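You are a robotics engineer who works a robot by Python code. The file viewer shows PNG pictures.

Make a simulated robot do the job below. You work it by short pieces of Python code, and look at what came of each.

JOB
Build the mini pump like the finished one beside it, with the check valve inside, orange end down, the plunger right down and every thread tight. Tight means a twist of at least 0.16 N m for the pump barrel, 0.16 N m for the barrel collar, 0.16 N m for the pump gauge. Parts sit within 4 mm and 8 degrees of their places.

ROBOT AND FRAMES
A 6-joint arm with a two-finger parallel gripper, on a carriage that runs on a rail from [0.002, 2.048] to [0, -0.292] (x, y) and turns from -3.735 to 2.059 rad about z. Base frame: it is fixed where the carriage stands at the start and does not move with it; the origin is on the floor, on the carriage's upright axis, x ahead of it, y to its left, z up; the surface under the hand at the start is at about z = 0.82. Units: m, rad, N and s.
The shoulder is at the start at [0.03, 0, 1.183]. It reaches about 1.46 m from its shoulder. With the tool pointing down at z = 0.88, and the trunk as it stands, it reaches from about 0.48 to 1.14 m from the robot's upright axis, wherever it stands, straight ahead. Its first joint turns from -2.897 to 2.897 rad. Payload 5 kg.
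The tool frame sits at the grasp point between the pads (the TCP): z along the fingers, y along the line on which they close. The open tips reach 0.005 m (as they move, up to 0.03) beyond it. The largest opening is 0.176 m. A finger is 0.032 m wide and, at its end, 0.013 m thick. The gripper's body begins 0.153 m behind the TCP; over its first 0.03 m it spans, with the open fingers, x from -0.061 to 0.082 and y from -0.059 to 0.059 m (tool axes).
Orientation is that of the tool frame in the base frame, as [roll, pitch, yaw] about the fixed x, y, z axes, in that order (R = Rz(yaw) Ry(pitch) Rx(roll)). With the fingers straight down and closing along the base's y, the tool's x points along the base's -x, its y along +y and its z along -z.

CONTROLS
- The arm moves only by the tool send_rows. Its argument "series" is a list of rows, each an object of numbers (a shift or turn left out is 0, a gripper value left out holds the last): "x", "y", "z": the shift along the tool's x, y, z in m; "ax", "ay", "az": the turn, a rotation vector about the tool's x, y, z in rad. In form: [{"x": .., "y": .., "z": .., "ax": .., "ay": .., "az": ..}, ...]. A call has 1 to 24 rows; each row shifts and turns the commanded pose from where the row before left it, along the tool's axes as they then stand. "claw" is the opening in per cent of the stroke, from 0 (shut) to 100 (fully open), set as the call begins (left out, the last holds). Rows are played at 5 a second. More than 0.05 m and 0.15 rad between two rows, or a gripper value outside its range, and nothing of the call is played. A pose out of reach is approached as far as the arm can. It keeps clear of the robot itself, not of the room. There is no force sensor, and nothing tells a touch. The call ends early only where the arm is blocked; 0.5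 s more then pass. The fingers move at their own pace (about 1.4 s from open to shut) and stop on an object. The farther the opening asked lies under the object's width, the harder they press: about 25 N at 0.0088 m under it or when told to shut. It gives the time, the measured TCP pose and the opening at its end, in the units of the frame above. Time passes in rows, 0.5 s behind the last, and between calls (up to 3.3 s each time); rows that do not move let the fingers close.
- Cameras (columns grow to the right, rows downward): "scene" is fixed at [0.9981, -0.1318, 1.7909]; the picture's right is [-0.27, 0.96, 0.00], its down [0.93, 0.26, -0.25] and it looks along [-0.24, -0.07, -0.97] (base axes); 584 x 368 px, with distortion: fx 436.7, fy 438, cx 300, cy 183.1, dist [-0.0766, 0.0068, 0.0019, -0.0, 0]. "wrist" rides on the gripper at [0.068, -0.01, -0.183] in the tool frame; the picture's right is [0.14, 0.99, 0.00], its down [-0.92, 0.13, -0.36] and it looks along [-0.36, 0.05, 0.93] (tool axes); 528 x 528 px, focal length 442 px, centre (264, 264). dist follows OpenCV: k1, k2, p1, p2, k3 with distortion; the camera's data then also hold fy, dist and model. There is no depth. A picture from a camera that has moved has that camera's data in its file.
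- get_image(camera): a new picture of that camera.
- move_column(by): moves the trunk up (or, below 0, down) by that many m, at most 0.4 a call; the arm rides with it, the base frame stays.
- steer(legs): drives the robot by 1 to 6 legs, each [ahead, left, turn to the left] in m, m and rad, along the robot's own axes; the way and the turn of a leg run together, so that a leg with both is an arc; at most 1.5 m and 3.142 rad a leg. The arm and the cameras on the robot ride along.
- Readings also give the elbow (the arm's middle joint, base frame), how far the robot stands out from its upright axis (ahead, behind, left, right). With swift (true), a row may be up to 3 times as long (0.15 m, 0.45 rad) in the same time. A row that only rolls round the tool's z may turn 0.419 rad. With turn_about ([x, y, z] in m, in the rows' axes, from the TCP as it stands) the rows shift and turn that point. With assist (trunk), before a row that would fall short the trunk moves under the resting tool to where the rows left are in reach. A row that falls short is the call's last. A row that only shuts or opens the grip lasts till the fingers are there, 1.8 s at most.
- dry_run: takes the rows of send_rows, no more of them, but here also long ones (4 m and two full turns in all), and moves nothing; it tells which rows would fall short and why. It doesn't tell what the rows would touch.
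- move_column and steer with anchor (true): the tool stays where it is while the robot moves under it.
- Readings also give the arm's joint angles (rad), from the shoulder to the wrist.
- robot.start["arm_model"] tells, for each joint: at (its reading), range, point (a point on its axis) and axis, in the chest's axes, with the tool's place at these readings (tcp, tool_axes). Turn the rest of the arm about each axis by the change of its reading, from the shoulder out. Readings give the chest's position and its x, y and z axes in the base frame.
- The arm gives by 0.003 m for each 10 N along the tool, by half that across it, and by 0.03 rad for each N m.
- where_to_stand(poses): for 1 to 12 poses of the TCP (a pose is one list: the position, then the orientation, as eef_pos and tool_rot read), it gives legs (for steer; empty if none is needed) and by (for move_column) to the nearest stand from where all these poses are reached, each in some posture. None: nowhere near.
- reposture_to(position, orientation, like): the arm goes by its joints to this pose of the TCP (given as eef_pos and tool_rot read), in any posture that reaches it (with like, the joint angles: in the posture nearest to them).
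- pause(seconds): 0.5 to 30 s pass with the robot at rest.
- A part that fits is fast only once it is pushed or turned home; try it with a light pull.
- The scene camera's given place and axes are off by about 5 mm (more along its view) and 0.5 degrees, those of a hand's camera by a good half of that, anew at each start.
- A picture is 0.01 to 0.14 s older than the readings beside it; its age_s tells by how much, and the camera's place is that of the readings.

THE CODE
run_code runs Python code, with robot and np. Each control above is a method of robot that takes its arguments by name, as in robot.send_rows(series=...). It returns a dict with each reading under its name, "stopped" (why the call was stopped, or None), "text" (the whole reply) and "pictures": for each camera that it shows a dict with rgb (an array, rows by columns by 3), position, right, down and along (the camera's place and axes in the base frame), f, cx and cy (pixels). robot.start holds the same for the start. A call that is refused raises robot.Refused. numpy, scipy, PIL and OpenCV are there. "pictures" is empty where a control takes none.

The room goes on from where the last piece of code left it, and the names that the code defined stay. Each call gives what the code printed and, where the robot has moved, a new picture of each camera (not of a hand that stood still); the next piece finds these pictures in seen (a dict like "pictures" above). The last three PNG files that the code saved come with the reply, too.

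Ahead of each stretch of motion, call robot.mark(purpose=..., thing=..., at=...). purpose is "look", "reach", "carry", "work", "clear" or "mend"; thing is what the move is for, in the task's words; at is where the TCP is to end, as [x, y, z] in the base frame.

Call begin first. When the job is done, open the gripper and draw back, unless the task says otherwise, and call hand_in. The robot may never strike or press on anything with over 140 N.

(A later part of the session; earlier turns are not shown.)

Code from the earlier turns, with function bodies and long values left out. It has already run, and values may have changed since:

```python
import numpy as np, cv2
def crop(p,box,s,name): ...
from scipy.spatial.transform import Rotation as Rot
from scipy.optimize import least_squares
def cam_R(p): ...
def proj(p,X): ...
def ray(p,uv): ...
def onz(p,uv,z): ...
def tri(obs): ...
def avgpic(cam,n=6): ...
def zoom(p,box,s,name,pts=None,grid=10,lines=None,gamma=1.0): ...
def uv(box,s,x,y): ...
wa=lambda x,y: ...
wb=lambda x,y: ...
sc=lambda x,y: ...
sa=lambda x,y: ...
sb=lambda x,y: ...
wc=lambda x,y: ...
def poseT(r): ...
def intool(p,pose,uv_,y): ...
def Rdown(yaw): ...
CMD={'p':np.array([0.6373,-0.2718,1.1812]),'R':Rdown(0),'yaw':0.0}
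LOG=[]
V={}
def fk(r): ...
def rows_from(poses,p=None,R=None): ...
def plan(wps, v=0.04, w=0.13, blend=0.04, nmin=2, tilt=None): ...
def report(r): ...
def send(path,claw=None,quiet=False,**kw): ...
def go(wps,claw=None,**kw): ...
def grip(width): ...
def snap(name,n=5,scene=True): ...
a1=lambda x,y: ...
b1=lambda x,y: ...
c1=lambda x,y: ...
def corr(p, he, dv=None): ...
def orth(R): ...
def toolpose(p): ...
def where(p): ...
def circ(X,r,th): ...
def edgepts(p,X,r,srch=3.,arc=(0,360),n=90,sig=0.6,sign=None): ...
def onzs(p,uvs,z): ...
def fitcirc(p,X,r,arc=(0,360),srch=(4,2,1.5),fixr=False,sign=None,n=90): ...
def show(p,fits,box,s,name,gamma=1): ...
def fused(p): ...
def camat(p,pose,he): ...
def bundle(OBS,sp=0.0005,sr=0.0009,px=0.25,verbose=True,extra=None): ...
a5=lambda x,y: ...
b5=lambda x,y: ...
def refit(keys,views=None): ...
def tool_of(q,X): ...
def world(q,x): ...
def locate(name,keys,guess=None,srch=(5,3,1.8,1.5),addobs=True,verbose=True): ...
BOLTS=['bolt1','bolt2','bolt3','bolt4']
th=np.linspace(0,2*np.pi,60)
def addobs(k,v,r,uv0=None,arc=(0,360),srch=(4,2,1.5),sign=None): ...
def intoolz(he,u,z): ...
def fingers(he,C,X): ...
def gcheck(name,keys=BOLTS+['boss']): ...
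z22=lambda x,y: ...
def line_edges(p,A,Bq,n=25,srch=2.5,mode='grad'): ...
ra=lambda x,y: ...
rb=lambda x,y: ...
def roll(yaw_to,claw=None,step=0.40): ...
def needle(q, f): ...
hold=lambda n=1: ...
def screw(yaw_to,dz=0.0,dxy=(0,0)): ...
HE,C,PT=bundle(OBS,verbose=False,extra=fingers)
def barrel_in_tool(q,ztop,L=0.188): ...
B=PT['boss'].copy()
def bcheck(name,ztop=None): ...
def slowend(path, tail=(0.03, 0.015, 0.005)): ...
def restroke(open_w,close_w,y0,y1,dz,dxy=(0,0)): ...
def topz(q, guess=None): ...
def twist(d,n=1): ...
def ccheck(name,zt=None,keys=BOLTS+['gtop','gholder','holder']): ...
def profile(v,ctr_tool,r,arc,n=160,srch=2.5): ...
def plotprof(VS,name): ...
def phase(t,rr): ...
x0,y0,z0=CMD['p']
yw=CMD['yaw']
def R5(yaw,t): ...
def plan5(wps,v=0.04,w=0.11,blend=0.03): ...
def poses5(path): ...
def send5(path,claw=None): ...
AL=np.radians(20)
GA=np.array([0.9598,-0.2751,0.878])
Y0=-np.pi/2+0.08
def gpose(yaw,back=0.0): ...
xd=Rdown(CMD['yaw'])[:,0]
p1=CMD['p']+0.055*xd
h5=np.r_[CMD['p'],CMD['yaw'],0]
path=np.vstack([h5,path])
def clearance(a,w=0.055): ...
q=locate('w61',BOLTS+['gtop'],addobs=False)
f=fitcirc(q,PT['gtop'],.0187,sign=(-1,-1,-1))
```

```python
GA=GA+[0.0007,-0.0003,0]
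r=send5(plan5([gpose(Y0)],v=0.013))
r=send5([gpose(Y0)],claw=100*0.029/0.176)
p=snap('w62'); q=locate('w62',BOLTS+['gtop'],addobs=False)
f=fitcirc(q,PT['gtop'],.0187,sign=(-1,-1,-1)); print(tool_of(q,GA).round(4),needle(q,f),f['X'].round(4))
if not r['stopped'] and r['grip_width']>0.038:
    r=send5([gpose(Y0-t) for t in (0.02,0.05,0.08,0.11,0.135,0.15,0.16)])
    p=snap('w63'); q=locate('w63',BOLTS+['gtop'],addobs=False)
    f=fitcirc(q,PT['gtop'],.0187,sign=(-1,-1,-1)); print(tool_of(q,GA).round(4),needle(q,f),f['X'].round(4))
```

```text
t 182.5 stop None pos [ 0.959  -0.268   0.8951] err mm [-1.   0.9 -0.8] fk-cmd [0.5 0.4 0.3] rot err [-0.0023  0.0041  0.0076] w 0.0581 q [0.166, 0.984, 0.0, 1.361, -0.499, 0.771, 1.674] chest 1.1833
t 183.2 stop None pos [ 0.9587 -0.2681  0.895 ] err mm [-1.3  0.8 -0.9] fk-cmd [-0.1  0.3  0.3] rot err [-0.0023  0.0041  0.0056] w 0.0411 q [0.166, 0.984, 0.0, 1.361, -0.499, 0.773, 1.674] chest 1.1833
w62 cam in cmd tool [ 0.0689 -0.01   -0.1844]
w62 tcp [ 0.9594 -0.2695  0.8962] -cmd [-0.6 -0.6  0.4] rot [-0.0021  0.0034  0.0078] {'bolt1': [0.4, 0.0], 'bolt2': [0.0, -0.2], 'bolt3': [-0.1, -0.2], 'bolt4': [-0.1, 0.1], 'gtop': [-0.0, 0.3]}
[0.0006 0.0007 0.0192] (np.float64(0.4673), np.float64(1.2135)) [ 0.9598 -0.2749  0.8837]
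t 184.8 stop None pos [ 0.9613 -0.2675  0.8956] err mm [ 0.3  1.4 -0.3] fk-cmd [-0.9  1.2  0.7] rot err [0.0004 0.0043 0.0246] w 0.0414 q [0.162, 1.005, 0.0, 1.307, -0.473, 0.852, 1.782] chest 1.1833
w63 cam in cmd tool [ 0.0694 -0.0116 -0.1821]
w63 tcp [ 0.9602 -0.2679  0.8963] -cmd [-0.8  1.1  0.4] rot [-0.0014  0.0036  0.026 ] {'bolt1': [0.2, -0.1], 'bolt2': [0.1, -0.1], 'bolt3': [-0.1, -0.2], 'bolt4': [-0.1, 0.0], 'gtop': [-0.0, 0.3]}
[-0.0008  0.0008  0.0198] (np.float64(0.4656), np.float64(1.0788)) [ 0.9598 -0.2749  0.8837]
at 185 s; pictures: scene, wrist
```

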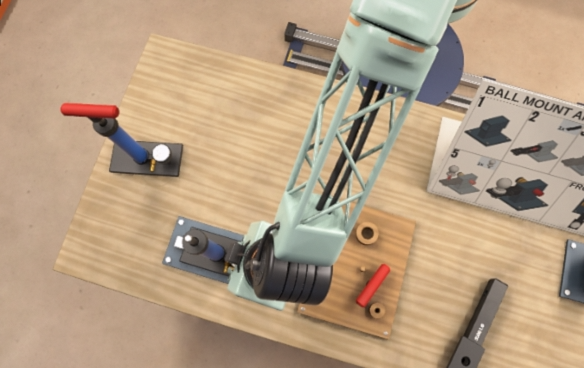

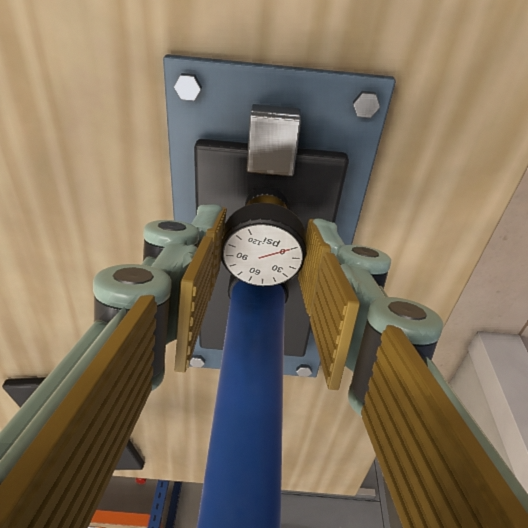

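```python
def redcontour(p):
    a=p['rgb'].astype(float); m=(a[...,0]-(a[...,1]+a[...,2])/2)/(a.sum(2)+30)
    up=cv2.resize(m.astype(np.float32),None,fx=4,fy=4,interpolation=cv2.INTER_CUBIC)
    c0=proj(p,[0.945,0.005,0.872])[0]; mask=(up>0.21).astype(np.uint8)
    cs,_=cv2.findContours(mask,cv2.RETR_EXTERNAL,cv2.CHAIN_APPROX_NONE)
    c=max(cs,key=lambda c:cv2.contourArea(c)*(np.linalg.norm(c[:,0].mean(0)/4-c0)<40))[:,0]
    return (c[::6]+.5)/4-.5
HV=['w1','w9','w28','w29','w41','w42','S']
RC={v:redcontour(C[v]) for v in HV}
def barhull(p,x):
    c=x[:3]; d=np.array([np.cos(x[3]),np.sin(x[3]),x[6]]); d/=np.linalg.norm(d); n1=np.cross([0,0,1],d); n1/=np.linalg.norm(n1); n2=np.cross(d,n1); t=np.linspace(0,2*np.pi,48,endpoint=False)
    ring=np.outer(np.cos(t),n1)+np.outer(np.sin(t),n2)
    P=np.vstack([c+s*d*(x[5]-e)+ring*(x[4]-g) for s in(-1,1) for e,g in((0,.003),(.003,0))])
    return cv2.convexHull(proj(p,P).astype(np.float32))
def resb(x): 
    out=[]
    for v in HV:
        h=barhull(C[v],x); out+=[cv2.pointPolygonTest(h,(float(a),float(b)),True) for a,b in RC[v]]
    return np.array(out)
s=least_squares(resb,[0.945,0.005,0.872,np.radians(-38),.011,.05,0],diff_step=None,x_scale=[1e-3]*3+[1e-2,1e-3,1e-3,1e-2],loss='soft_l1',f_scale=.5,jac=lambda x:np.stack([(resb(x+np.eye(7)[i]*h)-resb(x-np.eye(7)[i]*h))/(2*h) for i,h in enumerate([2e-4]*3+[3e-3,2e-4,2e-4,3e-3])],1))
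HB=s.x; print(HB.round(4),np.degrees(HB[3]),np.median(np.abs(s.fun)))
def hubdraw(v,box,sc_,name,zb=.836,r=.0115):
    zoom(C[v],box,sc_,name,gamma=.5,lines=[np.vstack([barhull(C[v],HB)[:,0],barhull(C[v],HB)[:1,0]]),proj(C[v],circ([HB[0],HB[1],zb],r,th))])
hubdraw('w9',(130,390,280,480),7,'a.png'); hubdraw('w29',(185,350,320,425),8,'b.png'); hubdraw('w3',(440,180,528,345),6,'c.png')
```

```text
[ 0.9335  0.0041  0.8619 -0.3725  0.0119  0.0497  0.0023] -21.340425336955086 0.34628309819006886
at 185 s; pictures: a.png, b.png, c.png
```

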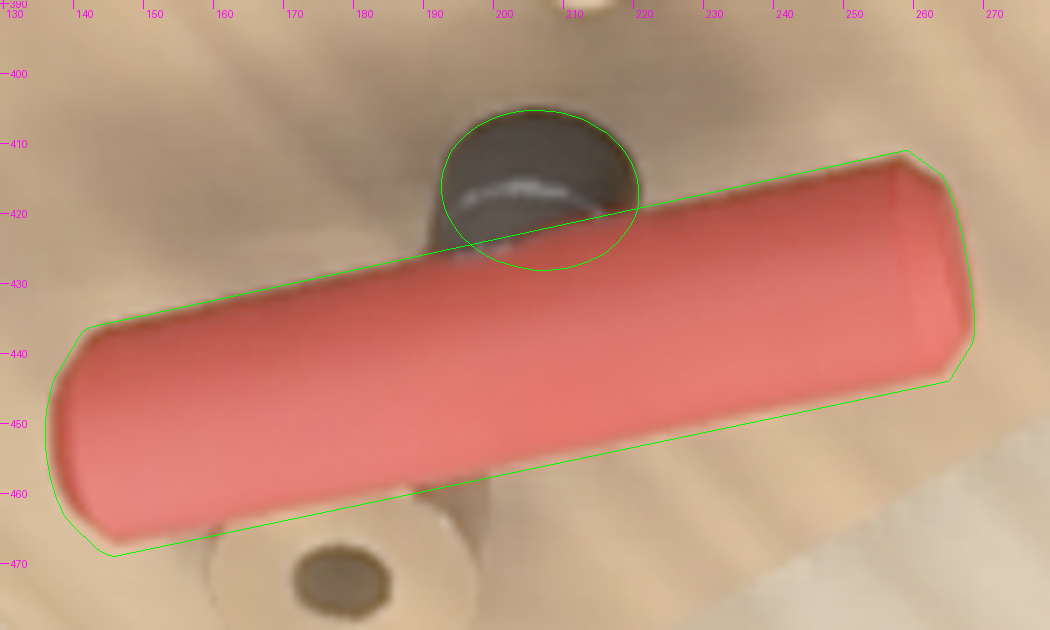

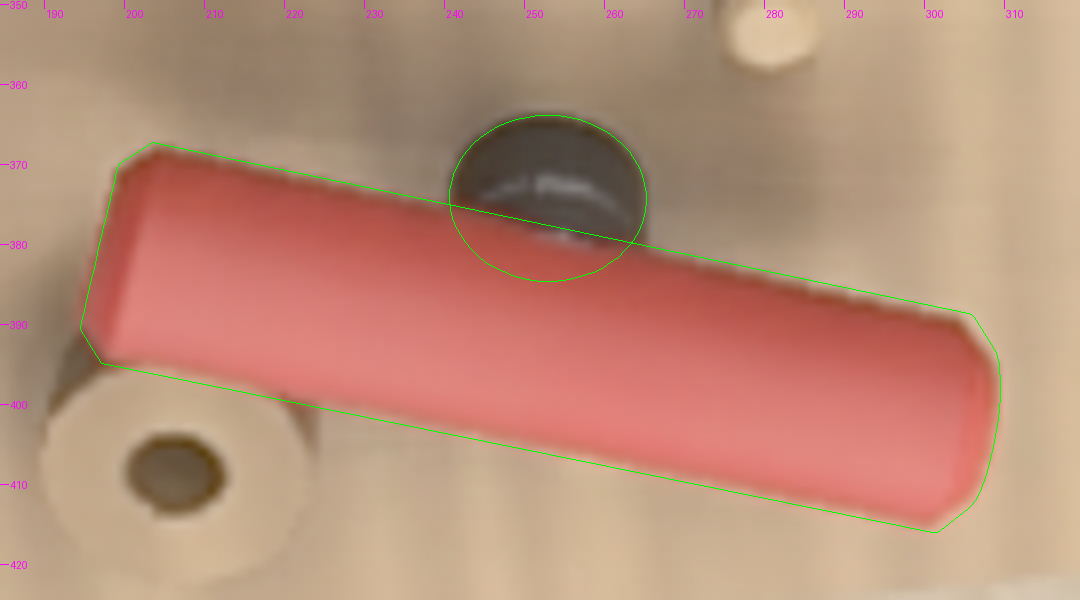

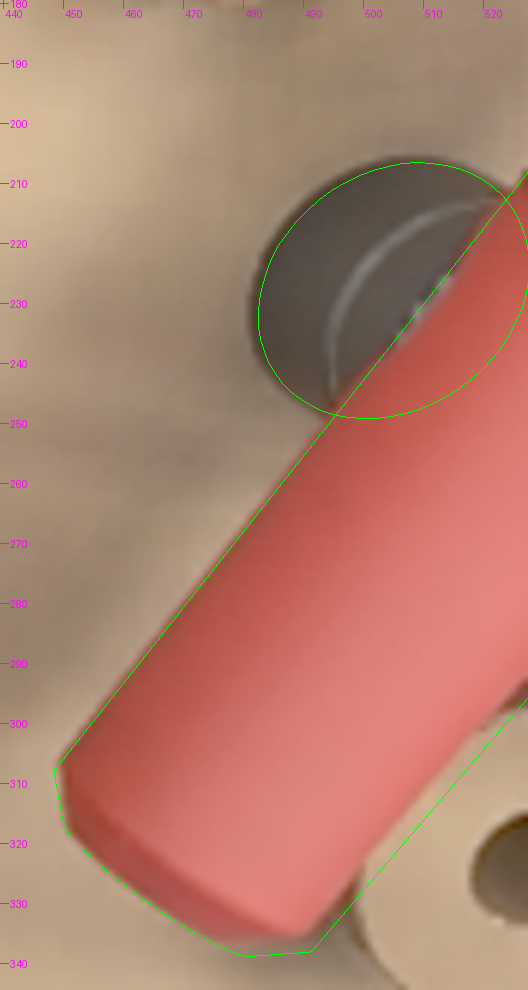

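```python
robot.mark(purpose='clear',thing='pump gauge',at=[float(x) for x in gpose(Y0-0.16,0.08)[:3]])
cur=np.r_[CMD['p'],CMD['yaw'],CMD['tilt']]
r=send5([cur],claw=100*0.056/0.176)
YH=HB[3]-0.005
robot.mark(purpose='reach',thing='pump handle',at=[0.9335,0.0041,0.879])
path=plan5([gpose(Y0-0.16,0.085),(HB[0],HB[1],0.975,YH,0),(HB[0],HB[1],0.925,YH,0)],v=0.035,blend=0.035)
print(len(path),robot.dry_run(series=rows_from(poses5(path)))['text'],[min(clearance(a)) for a in path])
r=send5(path)
p=snap('w64'); q=locate('w64',['gholder','holder','screw','screw2','bolt3','bolt4'],addobs=False)
hubdraw('w64',(190,110,340,330),5,'a.png')
```

```text
t 185.5 stop None pos [ 0.9604 -0.2672  0.8956] err mm [-0.6  1.7 -0.3] fk-cmd [-0.5  0.3 -1.8] rot err [-0.0037  0.0037  0.008 ] w 0.0557 q [0.162, 1.011, 0.0, 1.299, -0.473, 0.86, 1.798] chest 1.1833
17 every row is in reach [27.0, 35.0, 48.0, 71.0, 89.0, 106.0, 122.0, 135.0, 148.0, 153.0, 160.0, 170.0, 185.0, 202.0, 218.0, 212.0, 209.0]
t 189.4 stop None pos [0.9302 0.0041 0.925 ] err mm [-3.3  0.   0. ] fk-cmd [-2.1 -0.7  0. ] rot err [0.0017 0.0026 0.0029] w 0.0557 q [-0.003, 0.894, 0.0, 1.452, 0.003, 0.798, 0.375] chest 1.1833
w64 cam in cmd tool [ 0.0699 -0.0116 -0.1823]
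w64 tcp [0.9309 0.0039 0.9246] -cmd [-2.5 -0.2 -0.4] rot [0.002  0.0024 0.0042] {'gholder': [0.2, 0.5], 'holder': [-0.1, 0.0], 'screw': [-0.1, -1.9]}
at 189 s; pictures: scene, wrist, a.png
```

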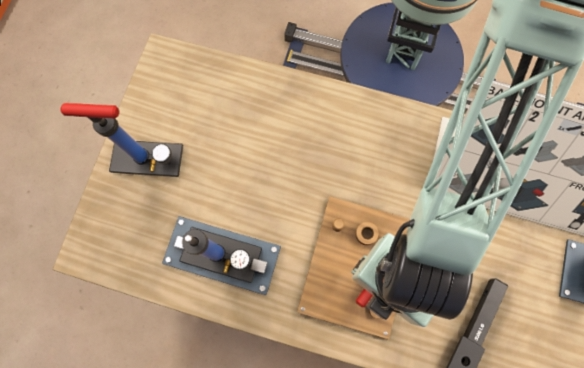

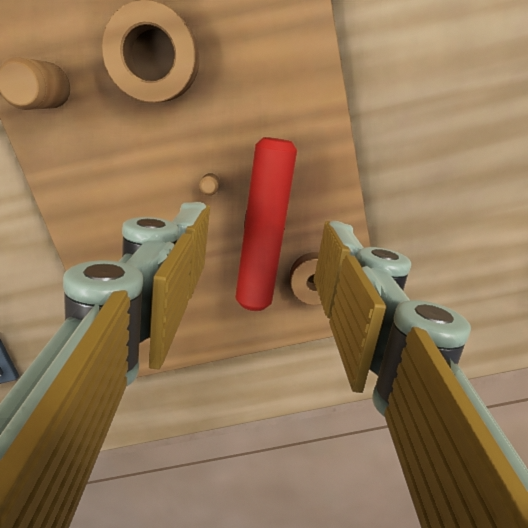

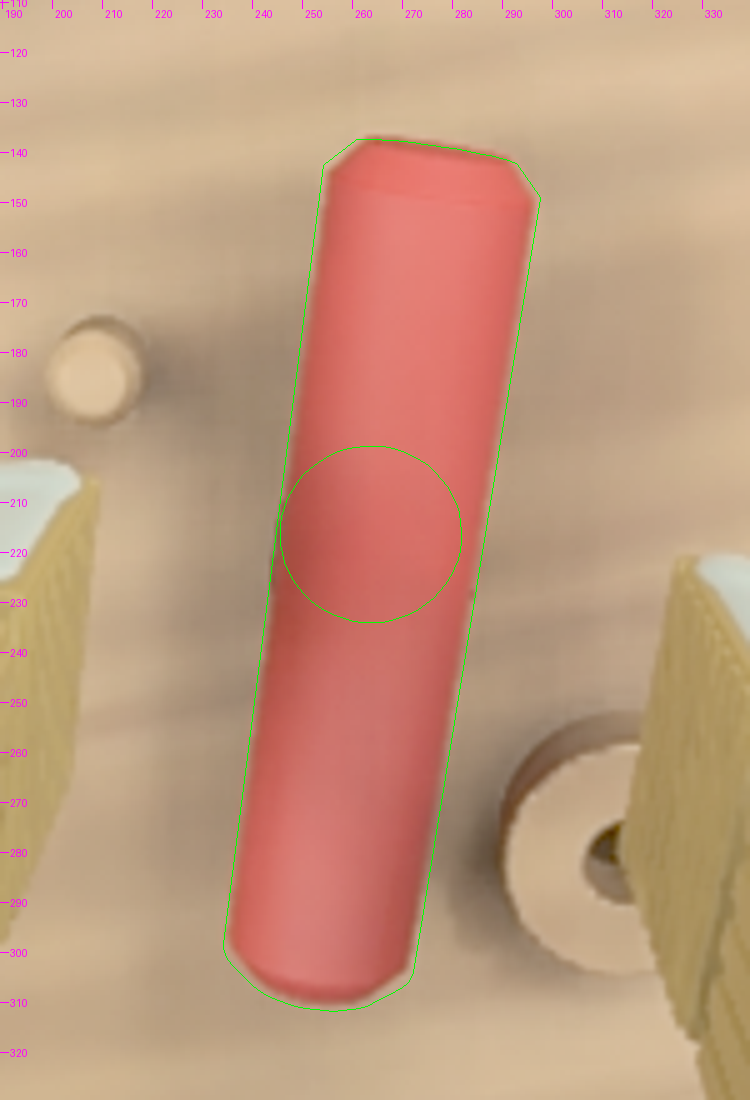

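```python
r=go([(HB[0]+0.0012,HB[1],0.90,YH),(HB[0]+0.0012,HB[1],0.879,YH)],v=0.013,blend=0.01,claw=100*0.036/0.176)
def redc(p,c0,thr=None):
    a=p['rgb'].astype(float); m=(a[...,0]-(a[...,1]+a[...,2])/2)/(a.sum(2)+30)
    up=cv2.resize(m.astype(np.float32),None,fx=4,fy=4,interpolation=cv2.INTER_CUBIC); mask=(up>(thr or .26)).astype(np.uint8)
    cs,_=cv2.findContours(mask,cv2.RETR_EXTERNAL,cv2.CHAIN_APPROX_NONE)
    c=max(cs,key=lambda c:cv2.contourArea(c)*(np.linalg.norm(c[:,0].mean(0)/4-c0)<40))[:,0]; return (c[::4]+.5)/4-.5
def fitbar(q,x0,free=(0,1,3,4,5),thr=None):
    cn=redc(q,proj(q,x0[:3])[0],thr); x0=np.array(x0,float); free=list(free)
    def mk(y): x=x0.copy(); x[free]=y; return x
    def rs(y):
        h=barhull(q,mk(y)); return np.array([cv2.pointPolygonTest(h,(float(a),float(b)),True) for a,b in cn])
    H=np.array([2e-4]*3+[3e-3,2e-4,2e-4,3e-3])[free]
    s=least_squares(rs,x0[free],x_scale=H*5,loss='cauchy',f_scale=.6,jac=lambda y:np.stack([(rs(y+np.eye(len(free))[i]*h)-rs(y-np.eye(len(free))[i]*h))/(2*h) for i,h in enumerate(H)],1))
    return mk(s.x),np.median(np.abs(s.fun))
p=snap('w65'); q=locate('w65',['gholder','holder'],addobs=False)
HB[6]=0; HB[2]=0.863
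for v in ['w64','w65']:
    x,e=fitbar(C[v],HB); print(v,x.round(4),round(e,2),tool_of(C[v],x[:3]).round(4))
zoom(q,(190,120,340,380),4,'a.png',gamma=.6,lines=[barhull(q,x)[:,0]])
```

```text
t 191.0 stop None pos [0.9327 0.0049 0.8796] err mm [-2.   0.8  0.6] fk-cmd [-1.6 -0.7  0.1] rot err [0.0017 0.0026 0.0029] w 0.036 q [-0.003, 0.944, 0.0, 1.454, 0.003, 0.747, 0.375] chest 1.1833
w65 cam in cmd tool [ 0.0689 -0.0109 -0.1842]
w65 tcp [0.9335 0.0044 0.8793] -cmd [-1.2  0.3  0.3] rot [0.0016 0.0023 0.0012] {'gholder': [-0.2, 0.1], 'holder': [0.2, -0.1]}
w64 [ 0.9327  0.0043  0.863  -0.3761  0.0114  0.0492  0.    ] 0.14 [-0.0017  0.0009  0.0616]
w65 [ 0.933   0.0041  0.863  -0.3775  0.0114  0.0493  0.    ] 0.18 [ 0.0003 -0.0005  0.0163]
at 191 s; pictures: scene, wrist, a.png
```

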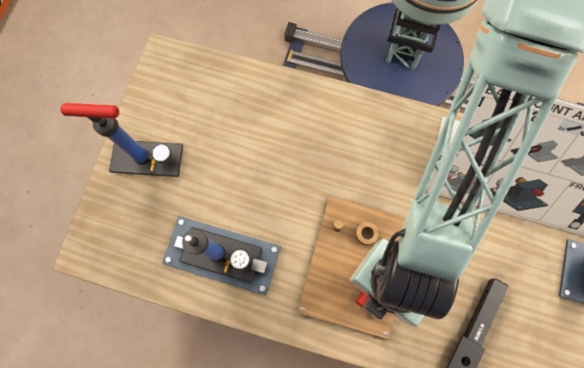

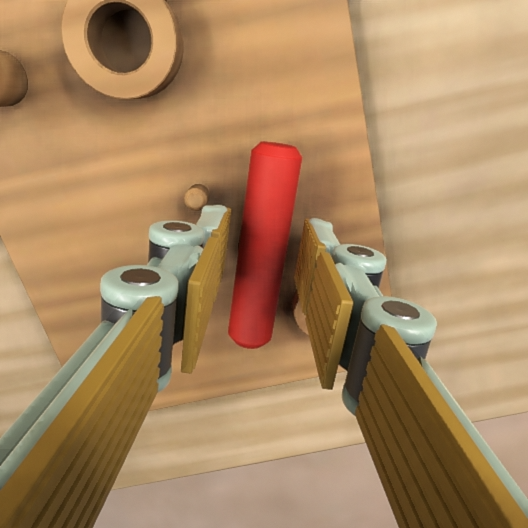

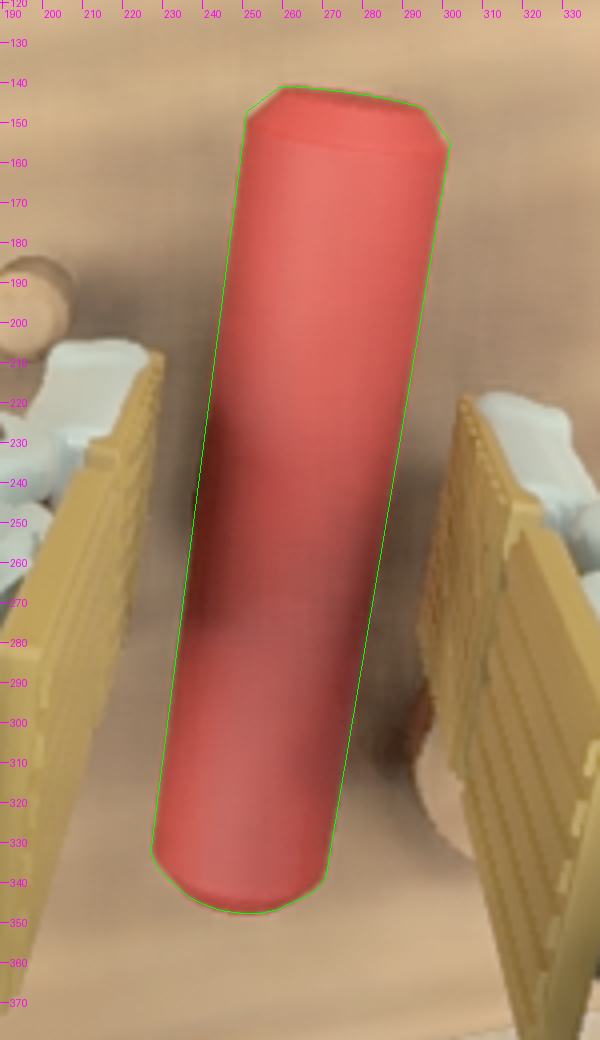

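```python
r=grip(0.011)
p=snap('w66'); q=locate('w66',['gholder','holder'],addobs=False)
x,e=fitbar(q,HB); HT=tool_of(q,x[:3]); print(x.round(4),e,HT.round(4))
Sn=dict(C['S']); Sn['rgb']=p['scene']['rgb']
g=fitcirc(Sn,[B[0],B[1],1.091],.005,srch=(2,1.5),sign=(-1,-1,-1)); print('rod (scene)',g['X'].round(4))
if 0.019<r['grip_width']<0.027:
    robot.mark(purpose='carry',thing='pump handle',at=[0.9598,-0.3332,1.121])
    YP=-np.pi/2-0.005; x0,y0=CMD['p'][:2]
    path=plan([(x0,y0,0.97,YH),(0.957,-0.22,1.175,-1.35),(0.9598,-0.3337,1.175,YP),(0.9598,-0.3337,1.141,YP)],v=0.035,blend=0.03)
    print(len(path),robot.dry_run(series=rows_from([(a[:3],Rdown(a[3])) for a in path]))['text'])
    r=send(path)
    p=snap('w67'); q=locate('w67',BOLTS+['gtop','gholder','holder'],addobs=False)
    x,e=fitbar(q,np.r_[world(q,HT),-np.pi/2,HB[4:]]); print(x.round(4),e,tool_of(q,x[:3]).round(4),'hub foot - axis',((world(q,tool_of(q,x[:3])+[0,0,.027])-[B[0],B[1],1.091])*1e3).round(1))
    zoom(q,(160,60,370,380),3.5,'a.png',gamma=.6,lines=[barhull(q,x)[:,0]])
```

```text
t 191.7 stop None pos [0.9327 0.0049 0.8796] err mm [-2.   0.8  0.6] fk-cmd [-1.  -0.7  0.1] rot err [0.0017 0.0026 0.0029] w 0.0232 q [-0.003, 0.944, 0.0, 1.454, 0.003, 0.745, 0.375] chest 1.1833
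w66 cam in cmd tool [ 0.0689 -0.0109 -0.1842]
w66 tcp [0.9341 0.0044 0.8816] -cmd [-0.6  0.3  2.6] rot [ 0.0017  0.0012 -0.0043] {'gholder': [-0.2, 0.4], 'holder': [0.2, -0.2]}
[ 0.9346  0.0044  0.863  -0.3835  0.0115  0.0498  0.    ] 0.5655079211243019 [-0.0005  0.0002  0.0186]
rod (scene) [ 0.9596 -0.3328  1.091 ]
18 every row is in reach
t 195.8 stop None pos [ 0.9593 -0.3335  1.1417] err mm [-0.5  0.2  0.7] fk-cmd [0.2 0.5 0.1] rot err [0.001  0.0026 0.0132] w 0.0232 q [0.344, 0.869, 0.0, 0.998, 0.0, 1.276, 1.22] chest 1.1833
w67 cam in cmd tool [ 0.0675 -0.0102 -0.184 ]
w67 tcp [ 0.9597 -0.3332  1.141 ] -cmd [-0.1  0.5 -0. ] rot [0.0006 0.0016 0.0106] {'bolt1': [-0.3, -0.5], 'bolt3': [-0.0, 0.0], 'bolt4': [0.1, 0.1], 'gtop': [0.1, 0.1]}
[ 0.9597 -0.3332  1.1223 -1.5653  0.0111  0.0503  0.    ] 0.27143621026589604 [-0.      0.      0.0186] hub foot - axis [-0.1  0.1  4.3]
at 196 s; pictures: scene, wrist, a.png
```

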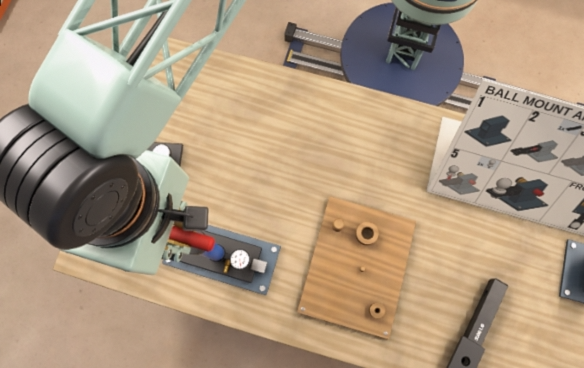

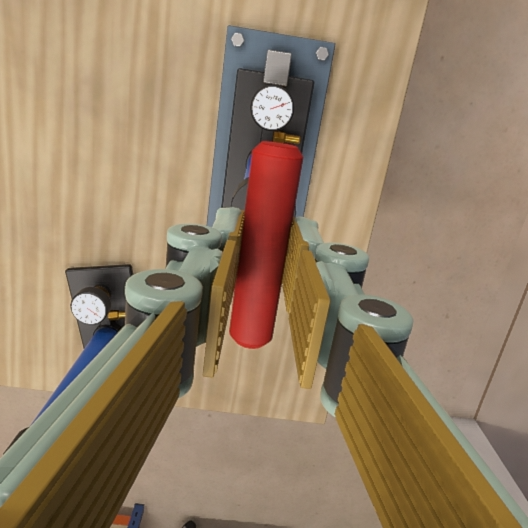

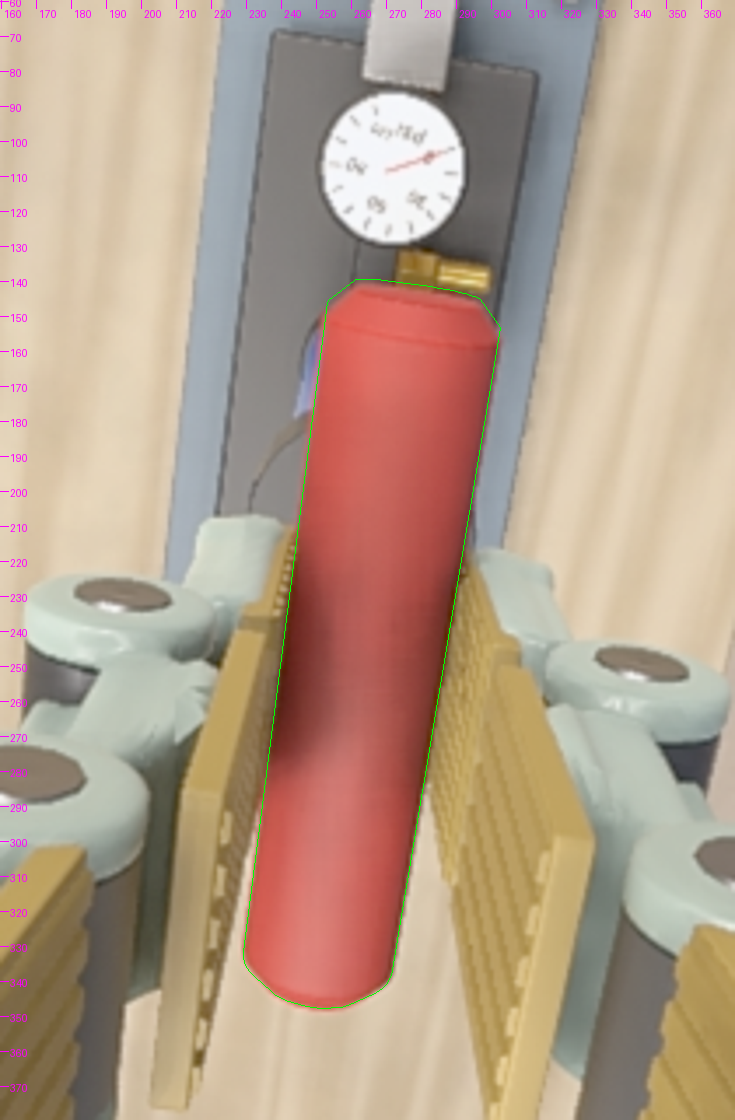

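```python
HT=np.array([0.0003,0,0.0163])
def hcheck(name):
    p=snap(name); q=locate(name,['bolt3','bolt4','gtop','gholder','holder'],addobs=False)
    x,e=fitbar(q,np.r_[world(q,HT),-np.pi/2,.0113,.0493,0],free=(0,1,2,3,6),thr=.30); print('bar',x.round(4),round(e,2),'in tool',tool_of(q,x[:3]).round(4)); return q,x
q,x=hcheck('w67b')
r=send([[0.9598,-0.3337,z,YP] for z in (1.139,1.136,1.133,1.130,1.127,1.124,1.121,1.119)])
q,x=hcheck('w68')
zoom(q,(160,60,370,380),3,'a.png',gamma=.6,lines=[barhull(q,x)[:,0]])
```

```text
w67b cam in cmd tool [ 0.0675 -0.0102 -0.184 ]
w67b tcp [ 0.9598 -0.3332  1.1415] -cmd [0.  0.5 0.5] rot [0.0004 0.0014 0.0119] {'bolt3': [-0.0, -0.1], 'bolt4': [0.0, 0.1], 'gtop': [0.0, -0.0]}
bar [ 0.96   -0.3334  1.1203 -1.5671  0.0113  0.0493  0.0822] 0.34 in tool [-0.0003  0.0002  0.0212]
t 197.7 stop None pos [ 0.9584 -0.3327  1.1204] err mm [-1.4  1.   1.4] fk-cmd [-0.7 -1.3  2.4] rot err [ 0.001  -0.0026  0.0032] w 0.0232 q [0.346, 0.876, 0.0, 1.026, 0.0, 1.239, 1.229] chest 1.1834
w68 cam in cmd tool [ 0.0684 -0.01   -0.1853]
w68 tcp [ 0.9599 -0.3331  1.1213] -cmd [0.1 0.6 2.3] rot [ 0.0008 -0.0028  0.0019] {'bolt3': [-0.1, -0.0], 'bolt4': [0.1, -0.0], 'gtop': [0.0, 0.0]}
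bar [ 0.9602 -0.3333  1.1001 -1.5775  0.0113  0.0493  0.0811] 0.35 in tool [-0.0003  0.0002  0.0212]
at 198 s; pictures: scene, wrist, a.png
```

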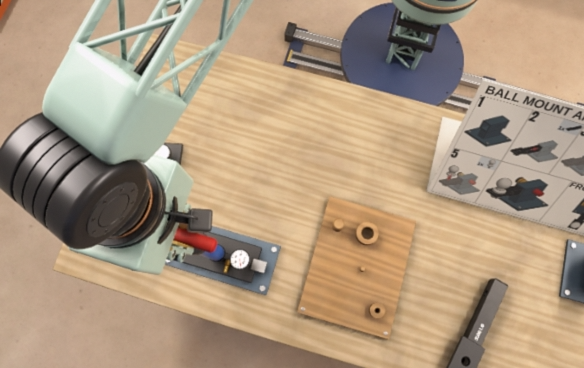

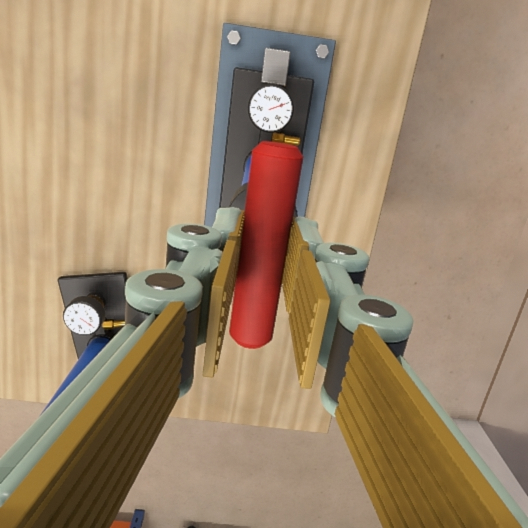

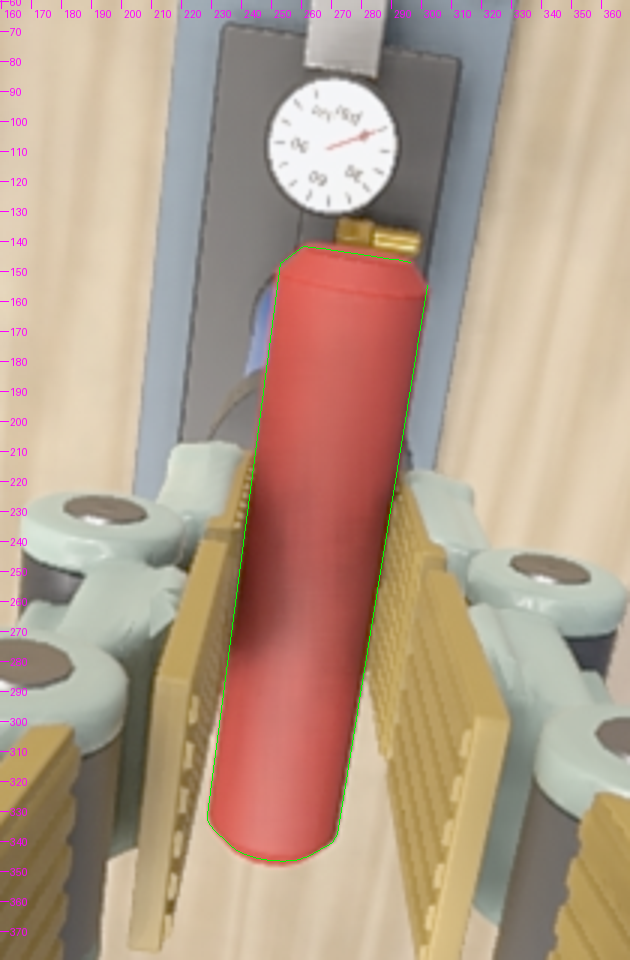

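```python
robot.mark(purpose='work',thing='pump handle',at=[0.9598,-0.3332,1.119])
r=send([[0.9598,-0.3337,z,YP] for z in (1.1175,1.116,1.1145,1.1135)])
q,x=hcheck('w69')
```

```text
t 198.8 stop None pos [ 0.9595 -0.3342  1.1201] err mm [-0.3 -0.5  6.6] fk-cmd [ 0.1 -0.6  5.7] rot err [ 0.002  -0.0076  0.0032] w 0.0232 q [0.346, 0.876, 0.0, 1.03, 0.003, 1.232, 1.227] chest 1.1831
w69 cam in cmd tool [ 0.0684 -0.011  -0.1917]
w69 tcp [ 0.9602 -0.333   1.1206] -cmd [0.4 0.7 7.1] rot [ 0.0016 -0.0056  0.0023] {'bolt3': [-0.1, -0.1], 'bolt4': [0.2, -0.0], 'gtop': [-0.0, 0.0]}
bar [ 0.9606 -0.3328  1.099  -1.5786  0.0113  0.0493  0.1222] 0.35 in tool [0.0002 0.0002 0.0216]
at 199 s; pictures: scene, wrist
```

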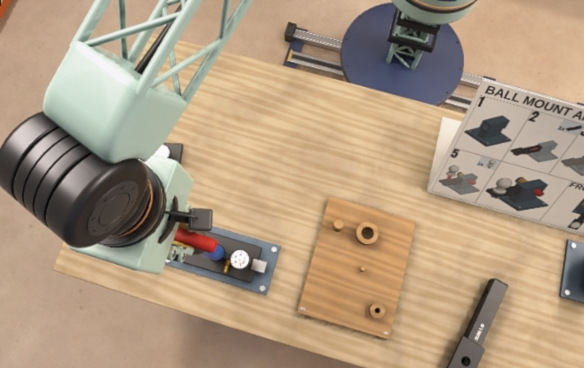

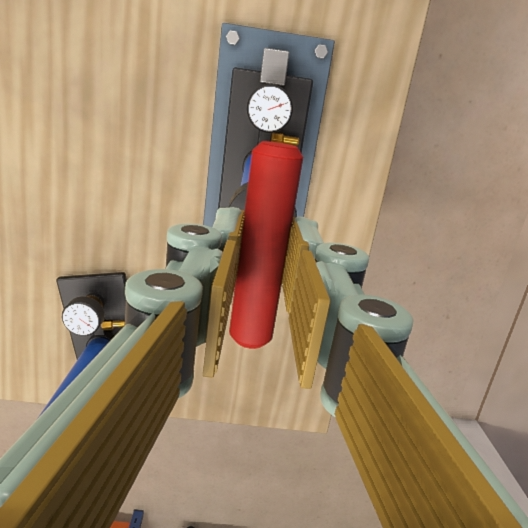

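```python
r=send([[0.9598,-0.3337,z,YP] for z in (1.112,1.1105,1.1095)])
q,x=hcheck('w70')
for v in ['w66','w67','w68','w69','w70']:
    c=redc(V[v],np.array([263,250]),.26); print(v,c[:,1].min(),c[:,1].max(),np.round(c.mean(0),2))
```

```text
t 199.7 stop None pos [ 0.9597 -0.3338  1.12  ] err mm [-0.1 -0.1 10.5] fk-cmd [ 1.5  0.7 10.5] rot err [ 0.001  -0.0076  0.0032] w 0.0232 q [0.344, 0.876, 0.0, 1.028, 0.002, 1.232, 1.229] chest 1.1829
w70 cam in cmd tool [ 0.0688 -0.01   -0.1949]
w70 tcp [ 0.9603 -0.3328  1.1205] -cmd [ 0.5  0.9 11. ] rot [ 0.0004 -0.0061  0.0025] {'bolt3': [-0.1, -0.1], 'bolt4': [0.1, 0.1], 'gtop': [-0.0, 0.0]}
bar [ 0.9607 -0.3327  1.099  -1.5783  0.0113  0.0493  0.1216] 0.33 in tool [0.0001 0.0002 0.0216]
w66 141.375 348.125 [276.45 258.47]
w67 134.125 347.875 [264.32 237.62]
w68 135.875 347.875 [263.97 239.56]
w69 134.625 347.875 [264.22 236.2 ]
w70 135.875 347.875 [263.96 239.08]
at 200 s; pictures: scene, wrist
```

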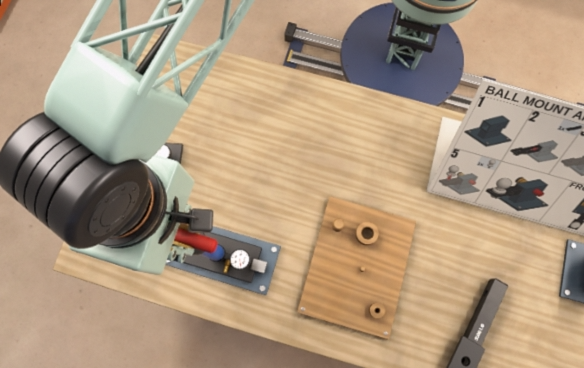

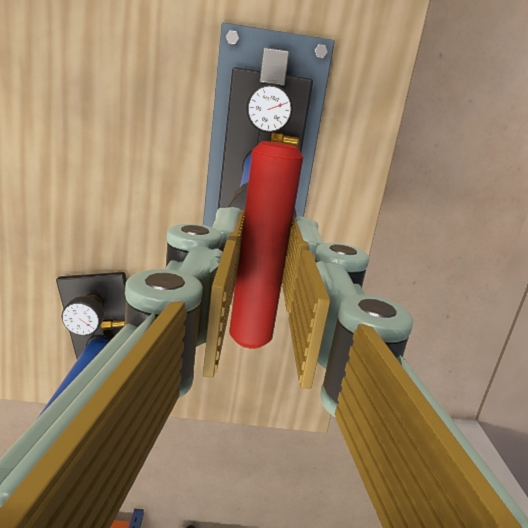

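```python
robot.mark(purpose='clear',thing='pump handle',at=[0.85,-0.30,1.25])
r=send([[0.9598,-0.3337,z,YP] for z in (1.114,1.1185)])
pre=[[0.9598,-0.3337,z,YP] for z in (1.1188,1.1191,1.1194,1.1197)]
CMD0=CMD['p'].copy(); CMD['p']=np.array(pre[-1][:3]); path=plan([(0.9598,-0.3337,1.20,YP),(0.85,-0.30,1.25,YP)],v=0.03,blend=0.035); CMD['p']=CMD0
path=np.vstack([pre,path]); print(len(path),robot.dry_run(series=rows_from([(a[:3],Rdown(a[3])) for a in path]))['text'])
r=send(path,claw=100)
p=snap('w71'); q=locate('w71',BOLTS+['gtop','gholder','holder'],addobs=False)
S1=avgpic('scene'); Sn=dict(C['S']); Sn['rgb']=S1['rgb']
zoom(q,(0,0,528,528),2.2,'a.png',grid=20)
zoom(Sn,(145,195,290,300),8,'b.png',gamma=.7)
```

```text
t 200.7 stop None pos [ 0.9598 -0.3338  1.1205] err mm [ 0.  -0.1  2. ] fk-cmd [0.4 1.1 3.5] rot err [-0.001  -0.0046  0.0052] w 0.0232 q [0.344, 0.874, 0.0, 1.028, 0.002, 1.236, 1.229] chest 1.183
13 every row is in reach
t 205.2 stop None pos [ 0.8511 -0.3009  1.2485] err mm [ 1.1 -0.9 -1.5] fk-cmd [ 0.4 -1.1 -0.8] rot err [-0.002   0.0006  0.0032] w 0.176 q [0.351, 0.618, 0.0, 1.271, -0.002, 1.253, 1.223] chest 1.1832
w71 cam in cmd tool [ 0.0683 -0.0084 -0.1824]
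w71 tcp [ 0.8513 -0.3007  1.2496] -cmd [ 1.3 -0.7 -0.4] rot [-0.0016 -0.0003  0.0022] {'bolt1': [-0.0, 0.0], 'bolt2': [0.0, 0.1], 'bolt3': [-0.0, -0.1], 'bolt4': [0.1, 0.0], 'gtop': [-0.0, -0.1]}
std 0.6634918622705706
at 205 s; pictures: scene, wrist, a.png, b.png
```

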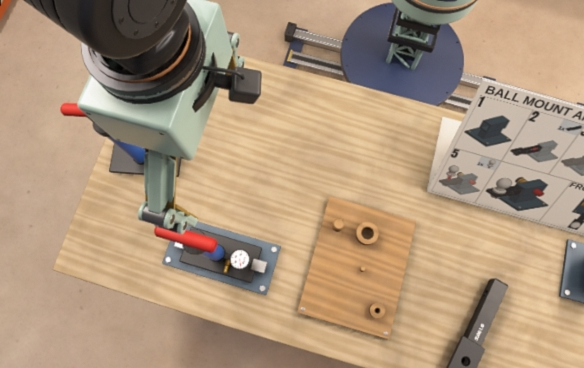

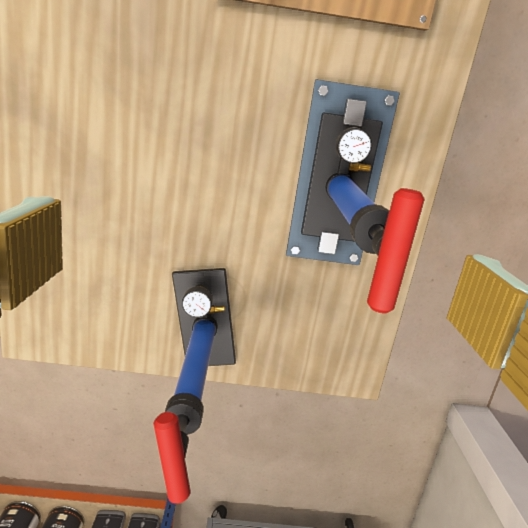

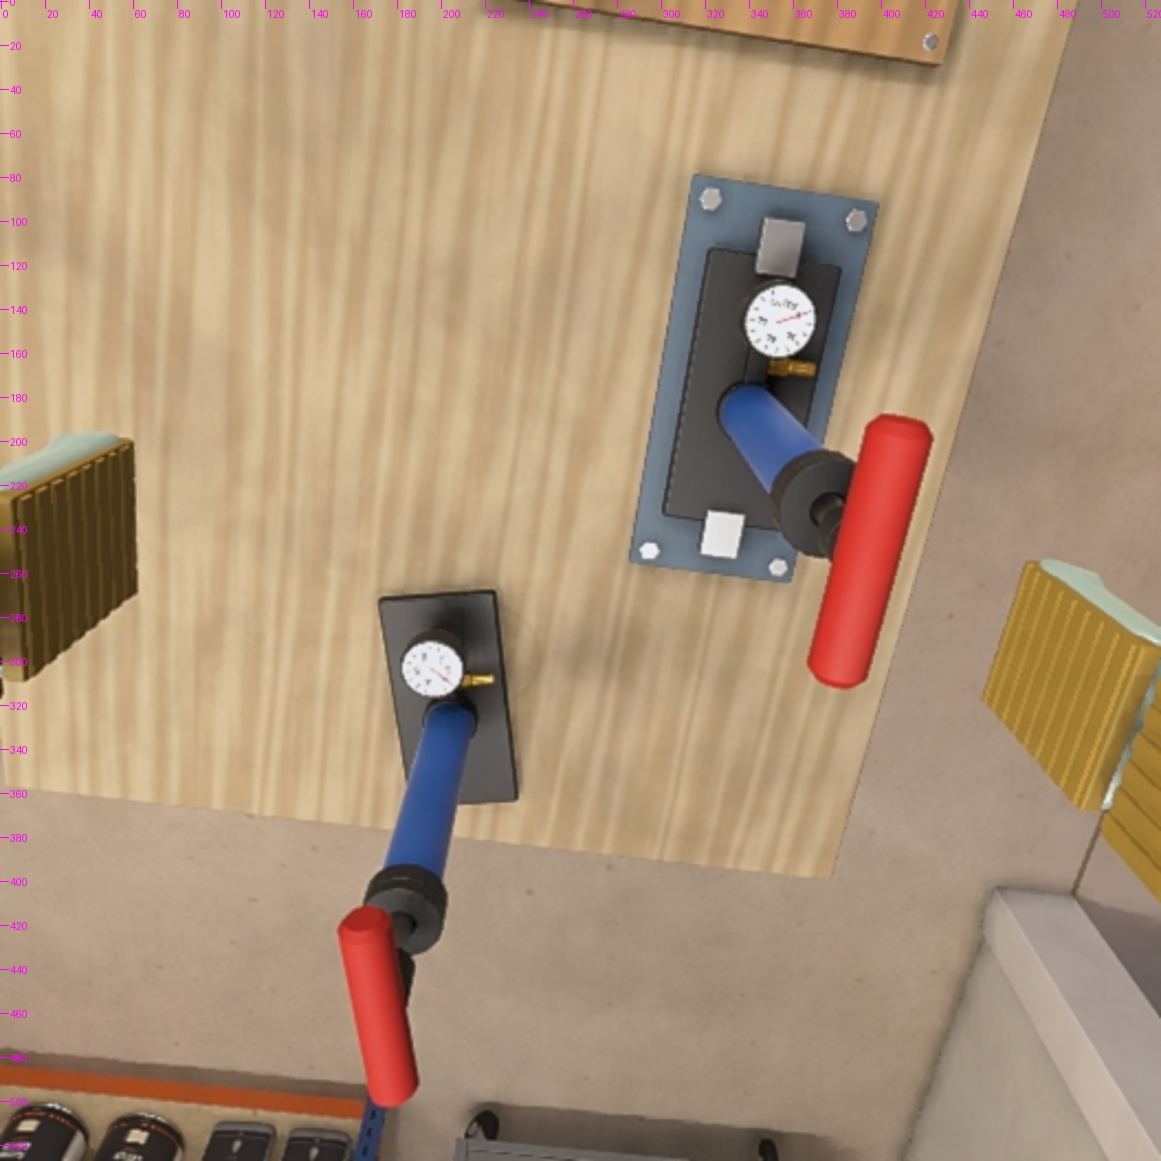

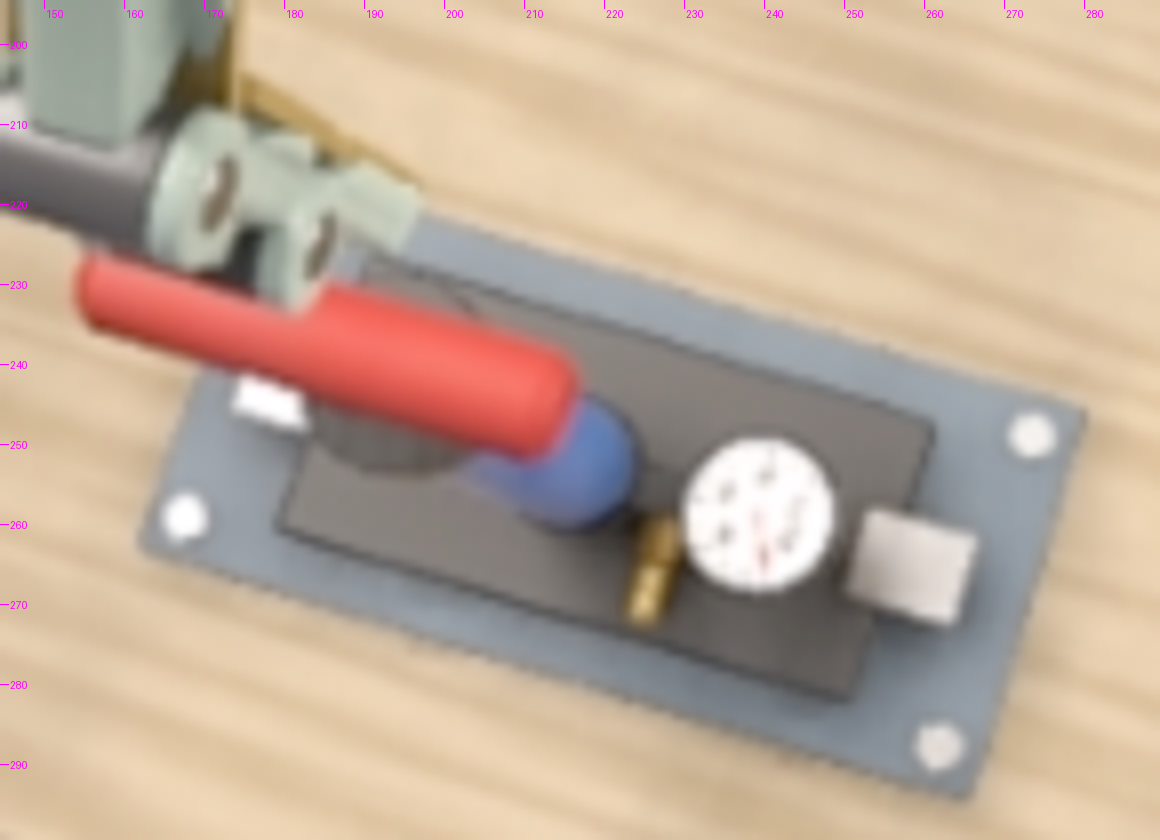

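```python
q=C['w71']
def fitbar_multi(views,x0,free):
    cn=[redc(v,proj(v,x0[:3])[0],t) for v,t in views]; x0=np.array(x0,float); free=list(free)
    def mk(y): x=x0.copy(); x[free]=y; return x
    def rs(y): return np.concatenate([[cv2.pointPolygonTest(h,(float(a),float(b)),True) for a,b in c] for h,c in [(barhull(v,mk(y)),c) for (v,t),c in zip(views,cn)]])
    H=np.array([2e-4]*3+[3e-3,2e-4,2e-4,3e-3])[free]
    s=least_squares(rs,x0[free],x_scale=H*5,loss='cauchy',f_scale=.6,jac=lambda y:np.stack([(rs(y+np.eye(len(free))[i]*h)-rs(y-np.eye(len(free))[i]*h))/(2*h) for i,h in enumerate(H)],1))
    return mk(s.x),np.median(np.abs(s.fun))
xm,e=fitbar_multi([(q,.26)],[B[0],B[1],1.105,np.pi/2,.0113,.0493,0],(2,3,4,5)); print('mine (on axis)',xm.round(4),np.degrees(xm[3]),e)
xm2,e=fitbar_multi([(q,.26),(Sn,.26)],[B[0],B[1],1.105,np.pi/2,.0113,.0493,0],(0,1,2,3,4,5)); print('mine (2 views)',xm2.round(4),e)
xr,e=fitbar_multi([(q,.26),(C['S'],.26)],[.7995,-.5735,1.098,np.radians(102),.0113,.0493,0],(0,1,2,3,4,5)); print('ref',xr.round(4),np.degrees(xr[3]),e)
gr=[]
for v,vv in [('w71',q),('S',C['S']),('w69',C['w69']),('w59',C['w59'])]:
    g=fitcirc(vv,[.7875,-.516,.877],.0187,sign=(-1,-1,-1),srch=(5,3,1.5),fixr=True)
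    if g and g['inl']>.6: gr.append((vv,g['uv']))
Gr,res=tri(gr); print('ref gauge',Gr.round(4),res)
g1=fitcirc(q,PT['gtop'],.0187,sign=(-1,-1,-1)); g2=fitcirc(Sn,PT['gtop'],.0187,sign=(-1,-1,-1),srch=(2,1.5)); Gm,res=tri([(q,g1['uv']),(Sn,g2['uv']),(C['w61'],fitcirc(C['w61'],PT['gtop'],.0187,sign=(-1,-1,-1))['uv'])]); print('my gauge',Gm.round(4),res)
print('handle above gauge: mine',xm[2]-Gm[2],xm2[2]-Gm[2],'ref',xr[2]-Gr[2])
dz=Gr[2]-Gm[2]
L=lambda c,z,r:proj(q,circ([c[0],c[1],z],r,th))
zoom(q,(335,170,435,320),7,'a.png',gamma=.55,lines=[barhull(q,xm)[:,0],L(B,1.0497,.021),L(B,1.0294,.021)])
zoom(q,(140,380,220,510),8,'b.png',gamma=.55,lines=[barhull(q,xr)[:,0],L(xr,1.0497+dz,.021),L(xr,1.0294+dz,.021)])
```

```text
mine (on axis) [ 0.9597 -0.3332  1.1052  1.5697  0.0111  0.0492  0.    ] 89.93513226367054 0.20899470495730127
mine (2 views) [ 0.9601 -0.3332  1.1043  1.5682  0.0111  0.0493  0.    ] 0.21204285279938356
ref [ 0.7996 -0.5736  1.0977  1.772   0.0109  0.0492  0.    ] 101.52575833759808 0.23319903608899312
ref gauge [ 0.788  -0.5154  0.8789] [array([0.2, 0.1]), array([-0.1, -0. ]), array([-0.5,  0.4]), array([ 0.5, -0.6])]
my gauge [ 0.9598 -0.2751  0.8836] [array([-0. , -0.1]), array([-0.1, -0. ]), array([0.1, 0. ])]
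handle above gauge: mine 0.2216129929084779 0.22068626968221972 ref 0.2188185050018715
at 205 s; pictures: a.png, b.png
```

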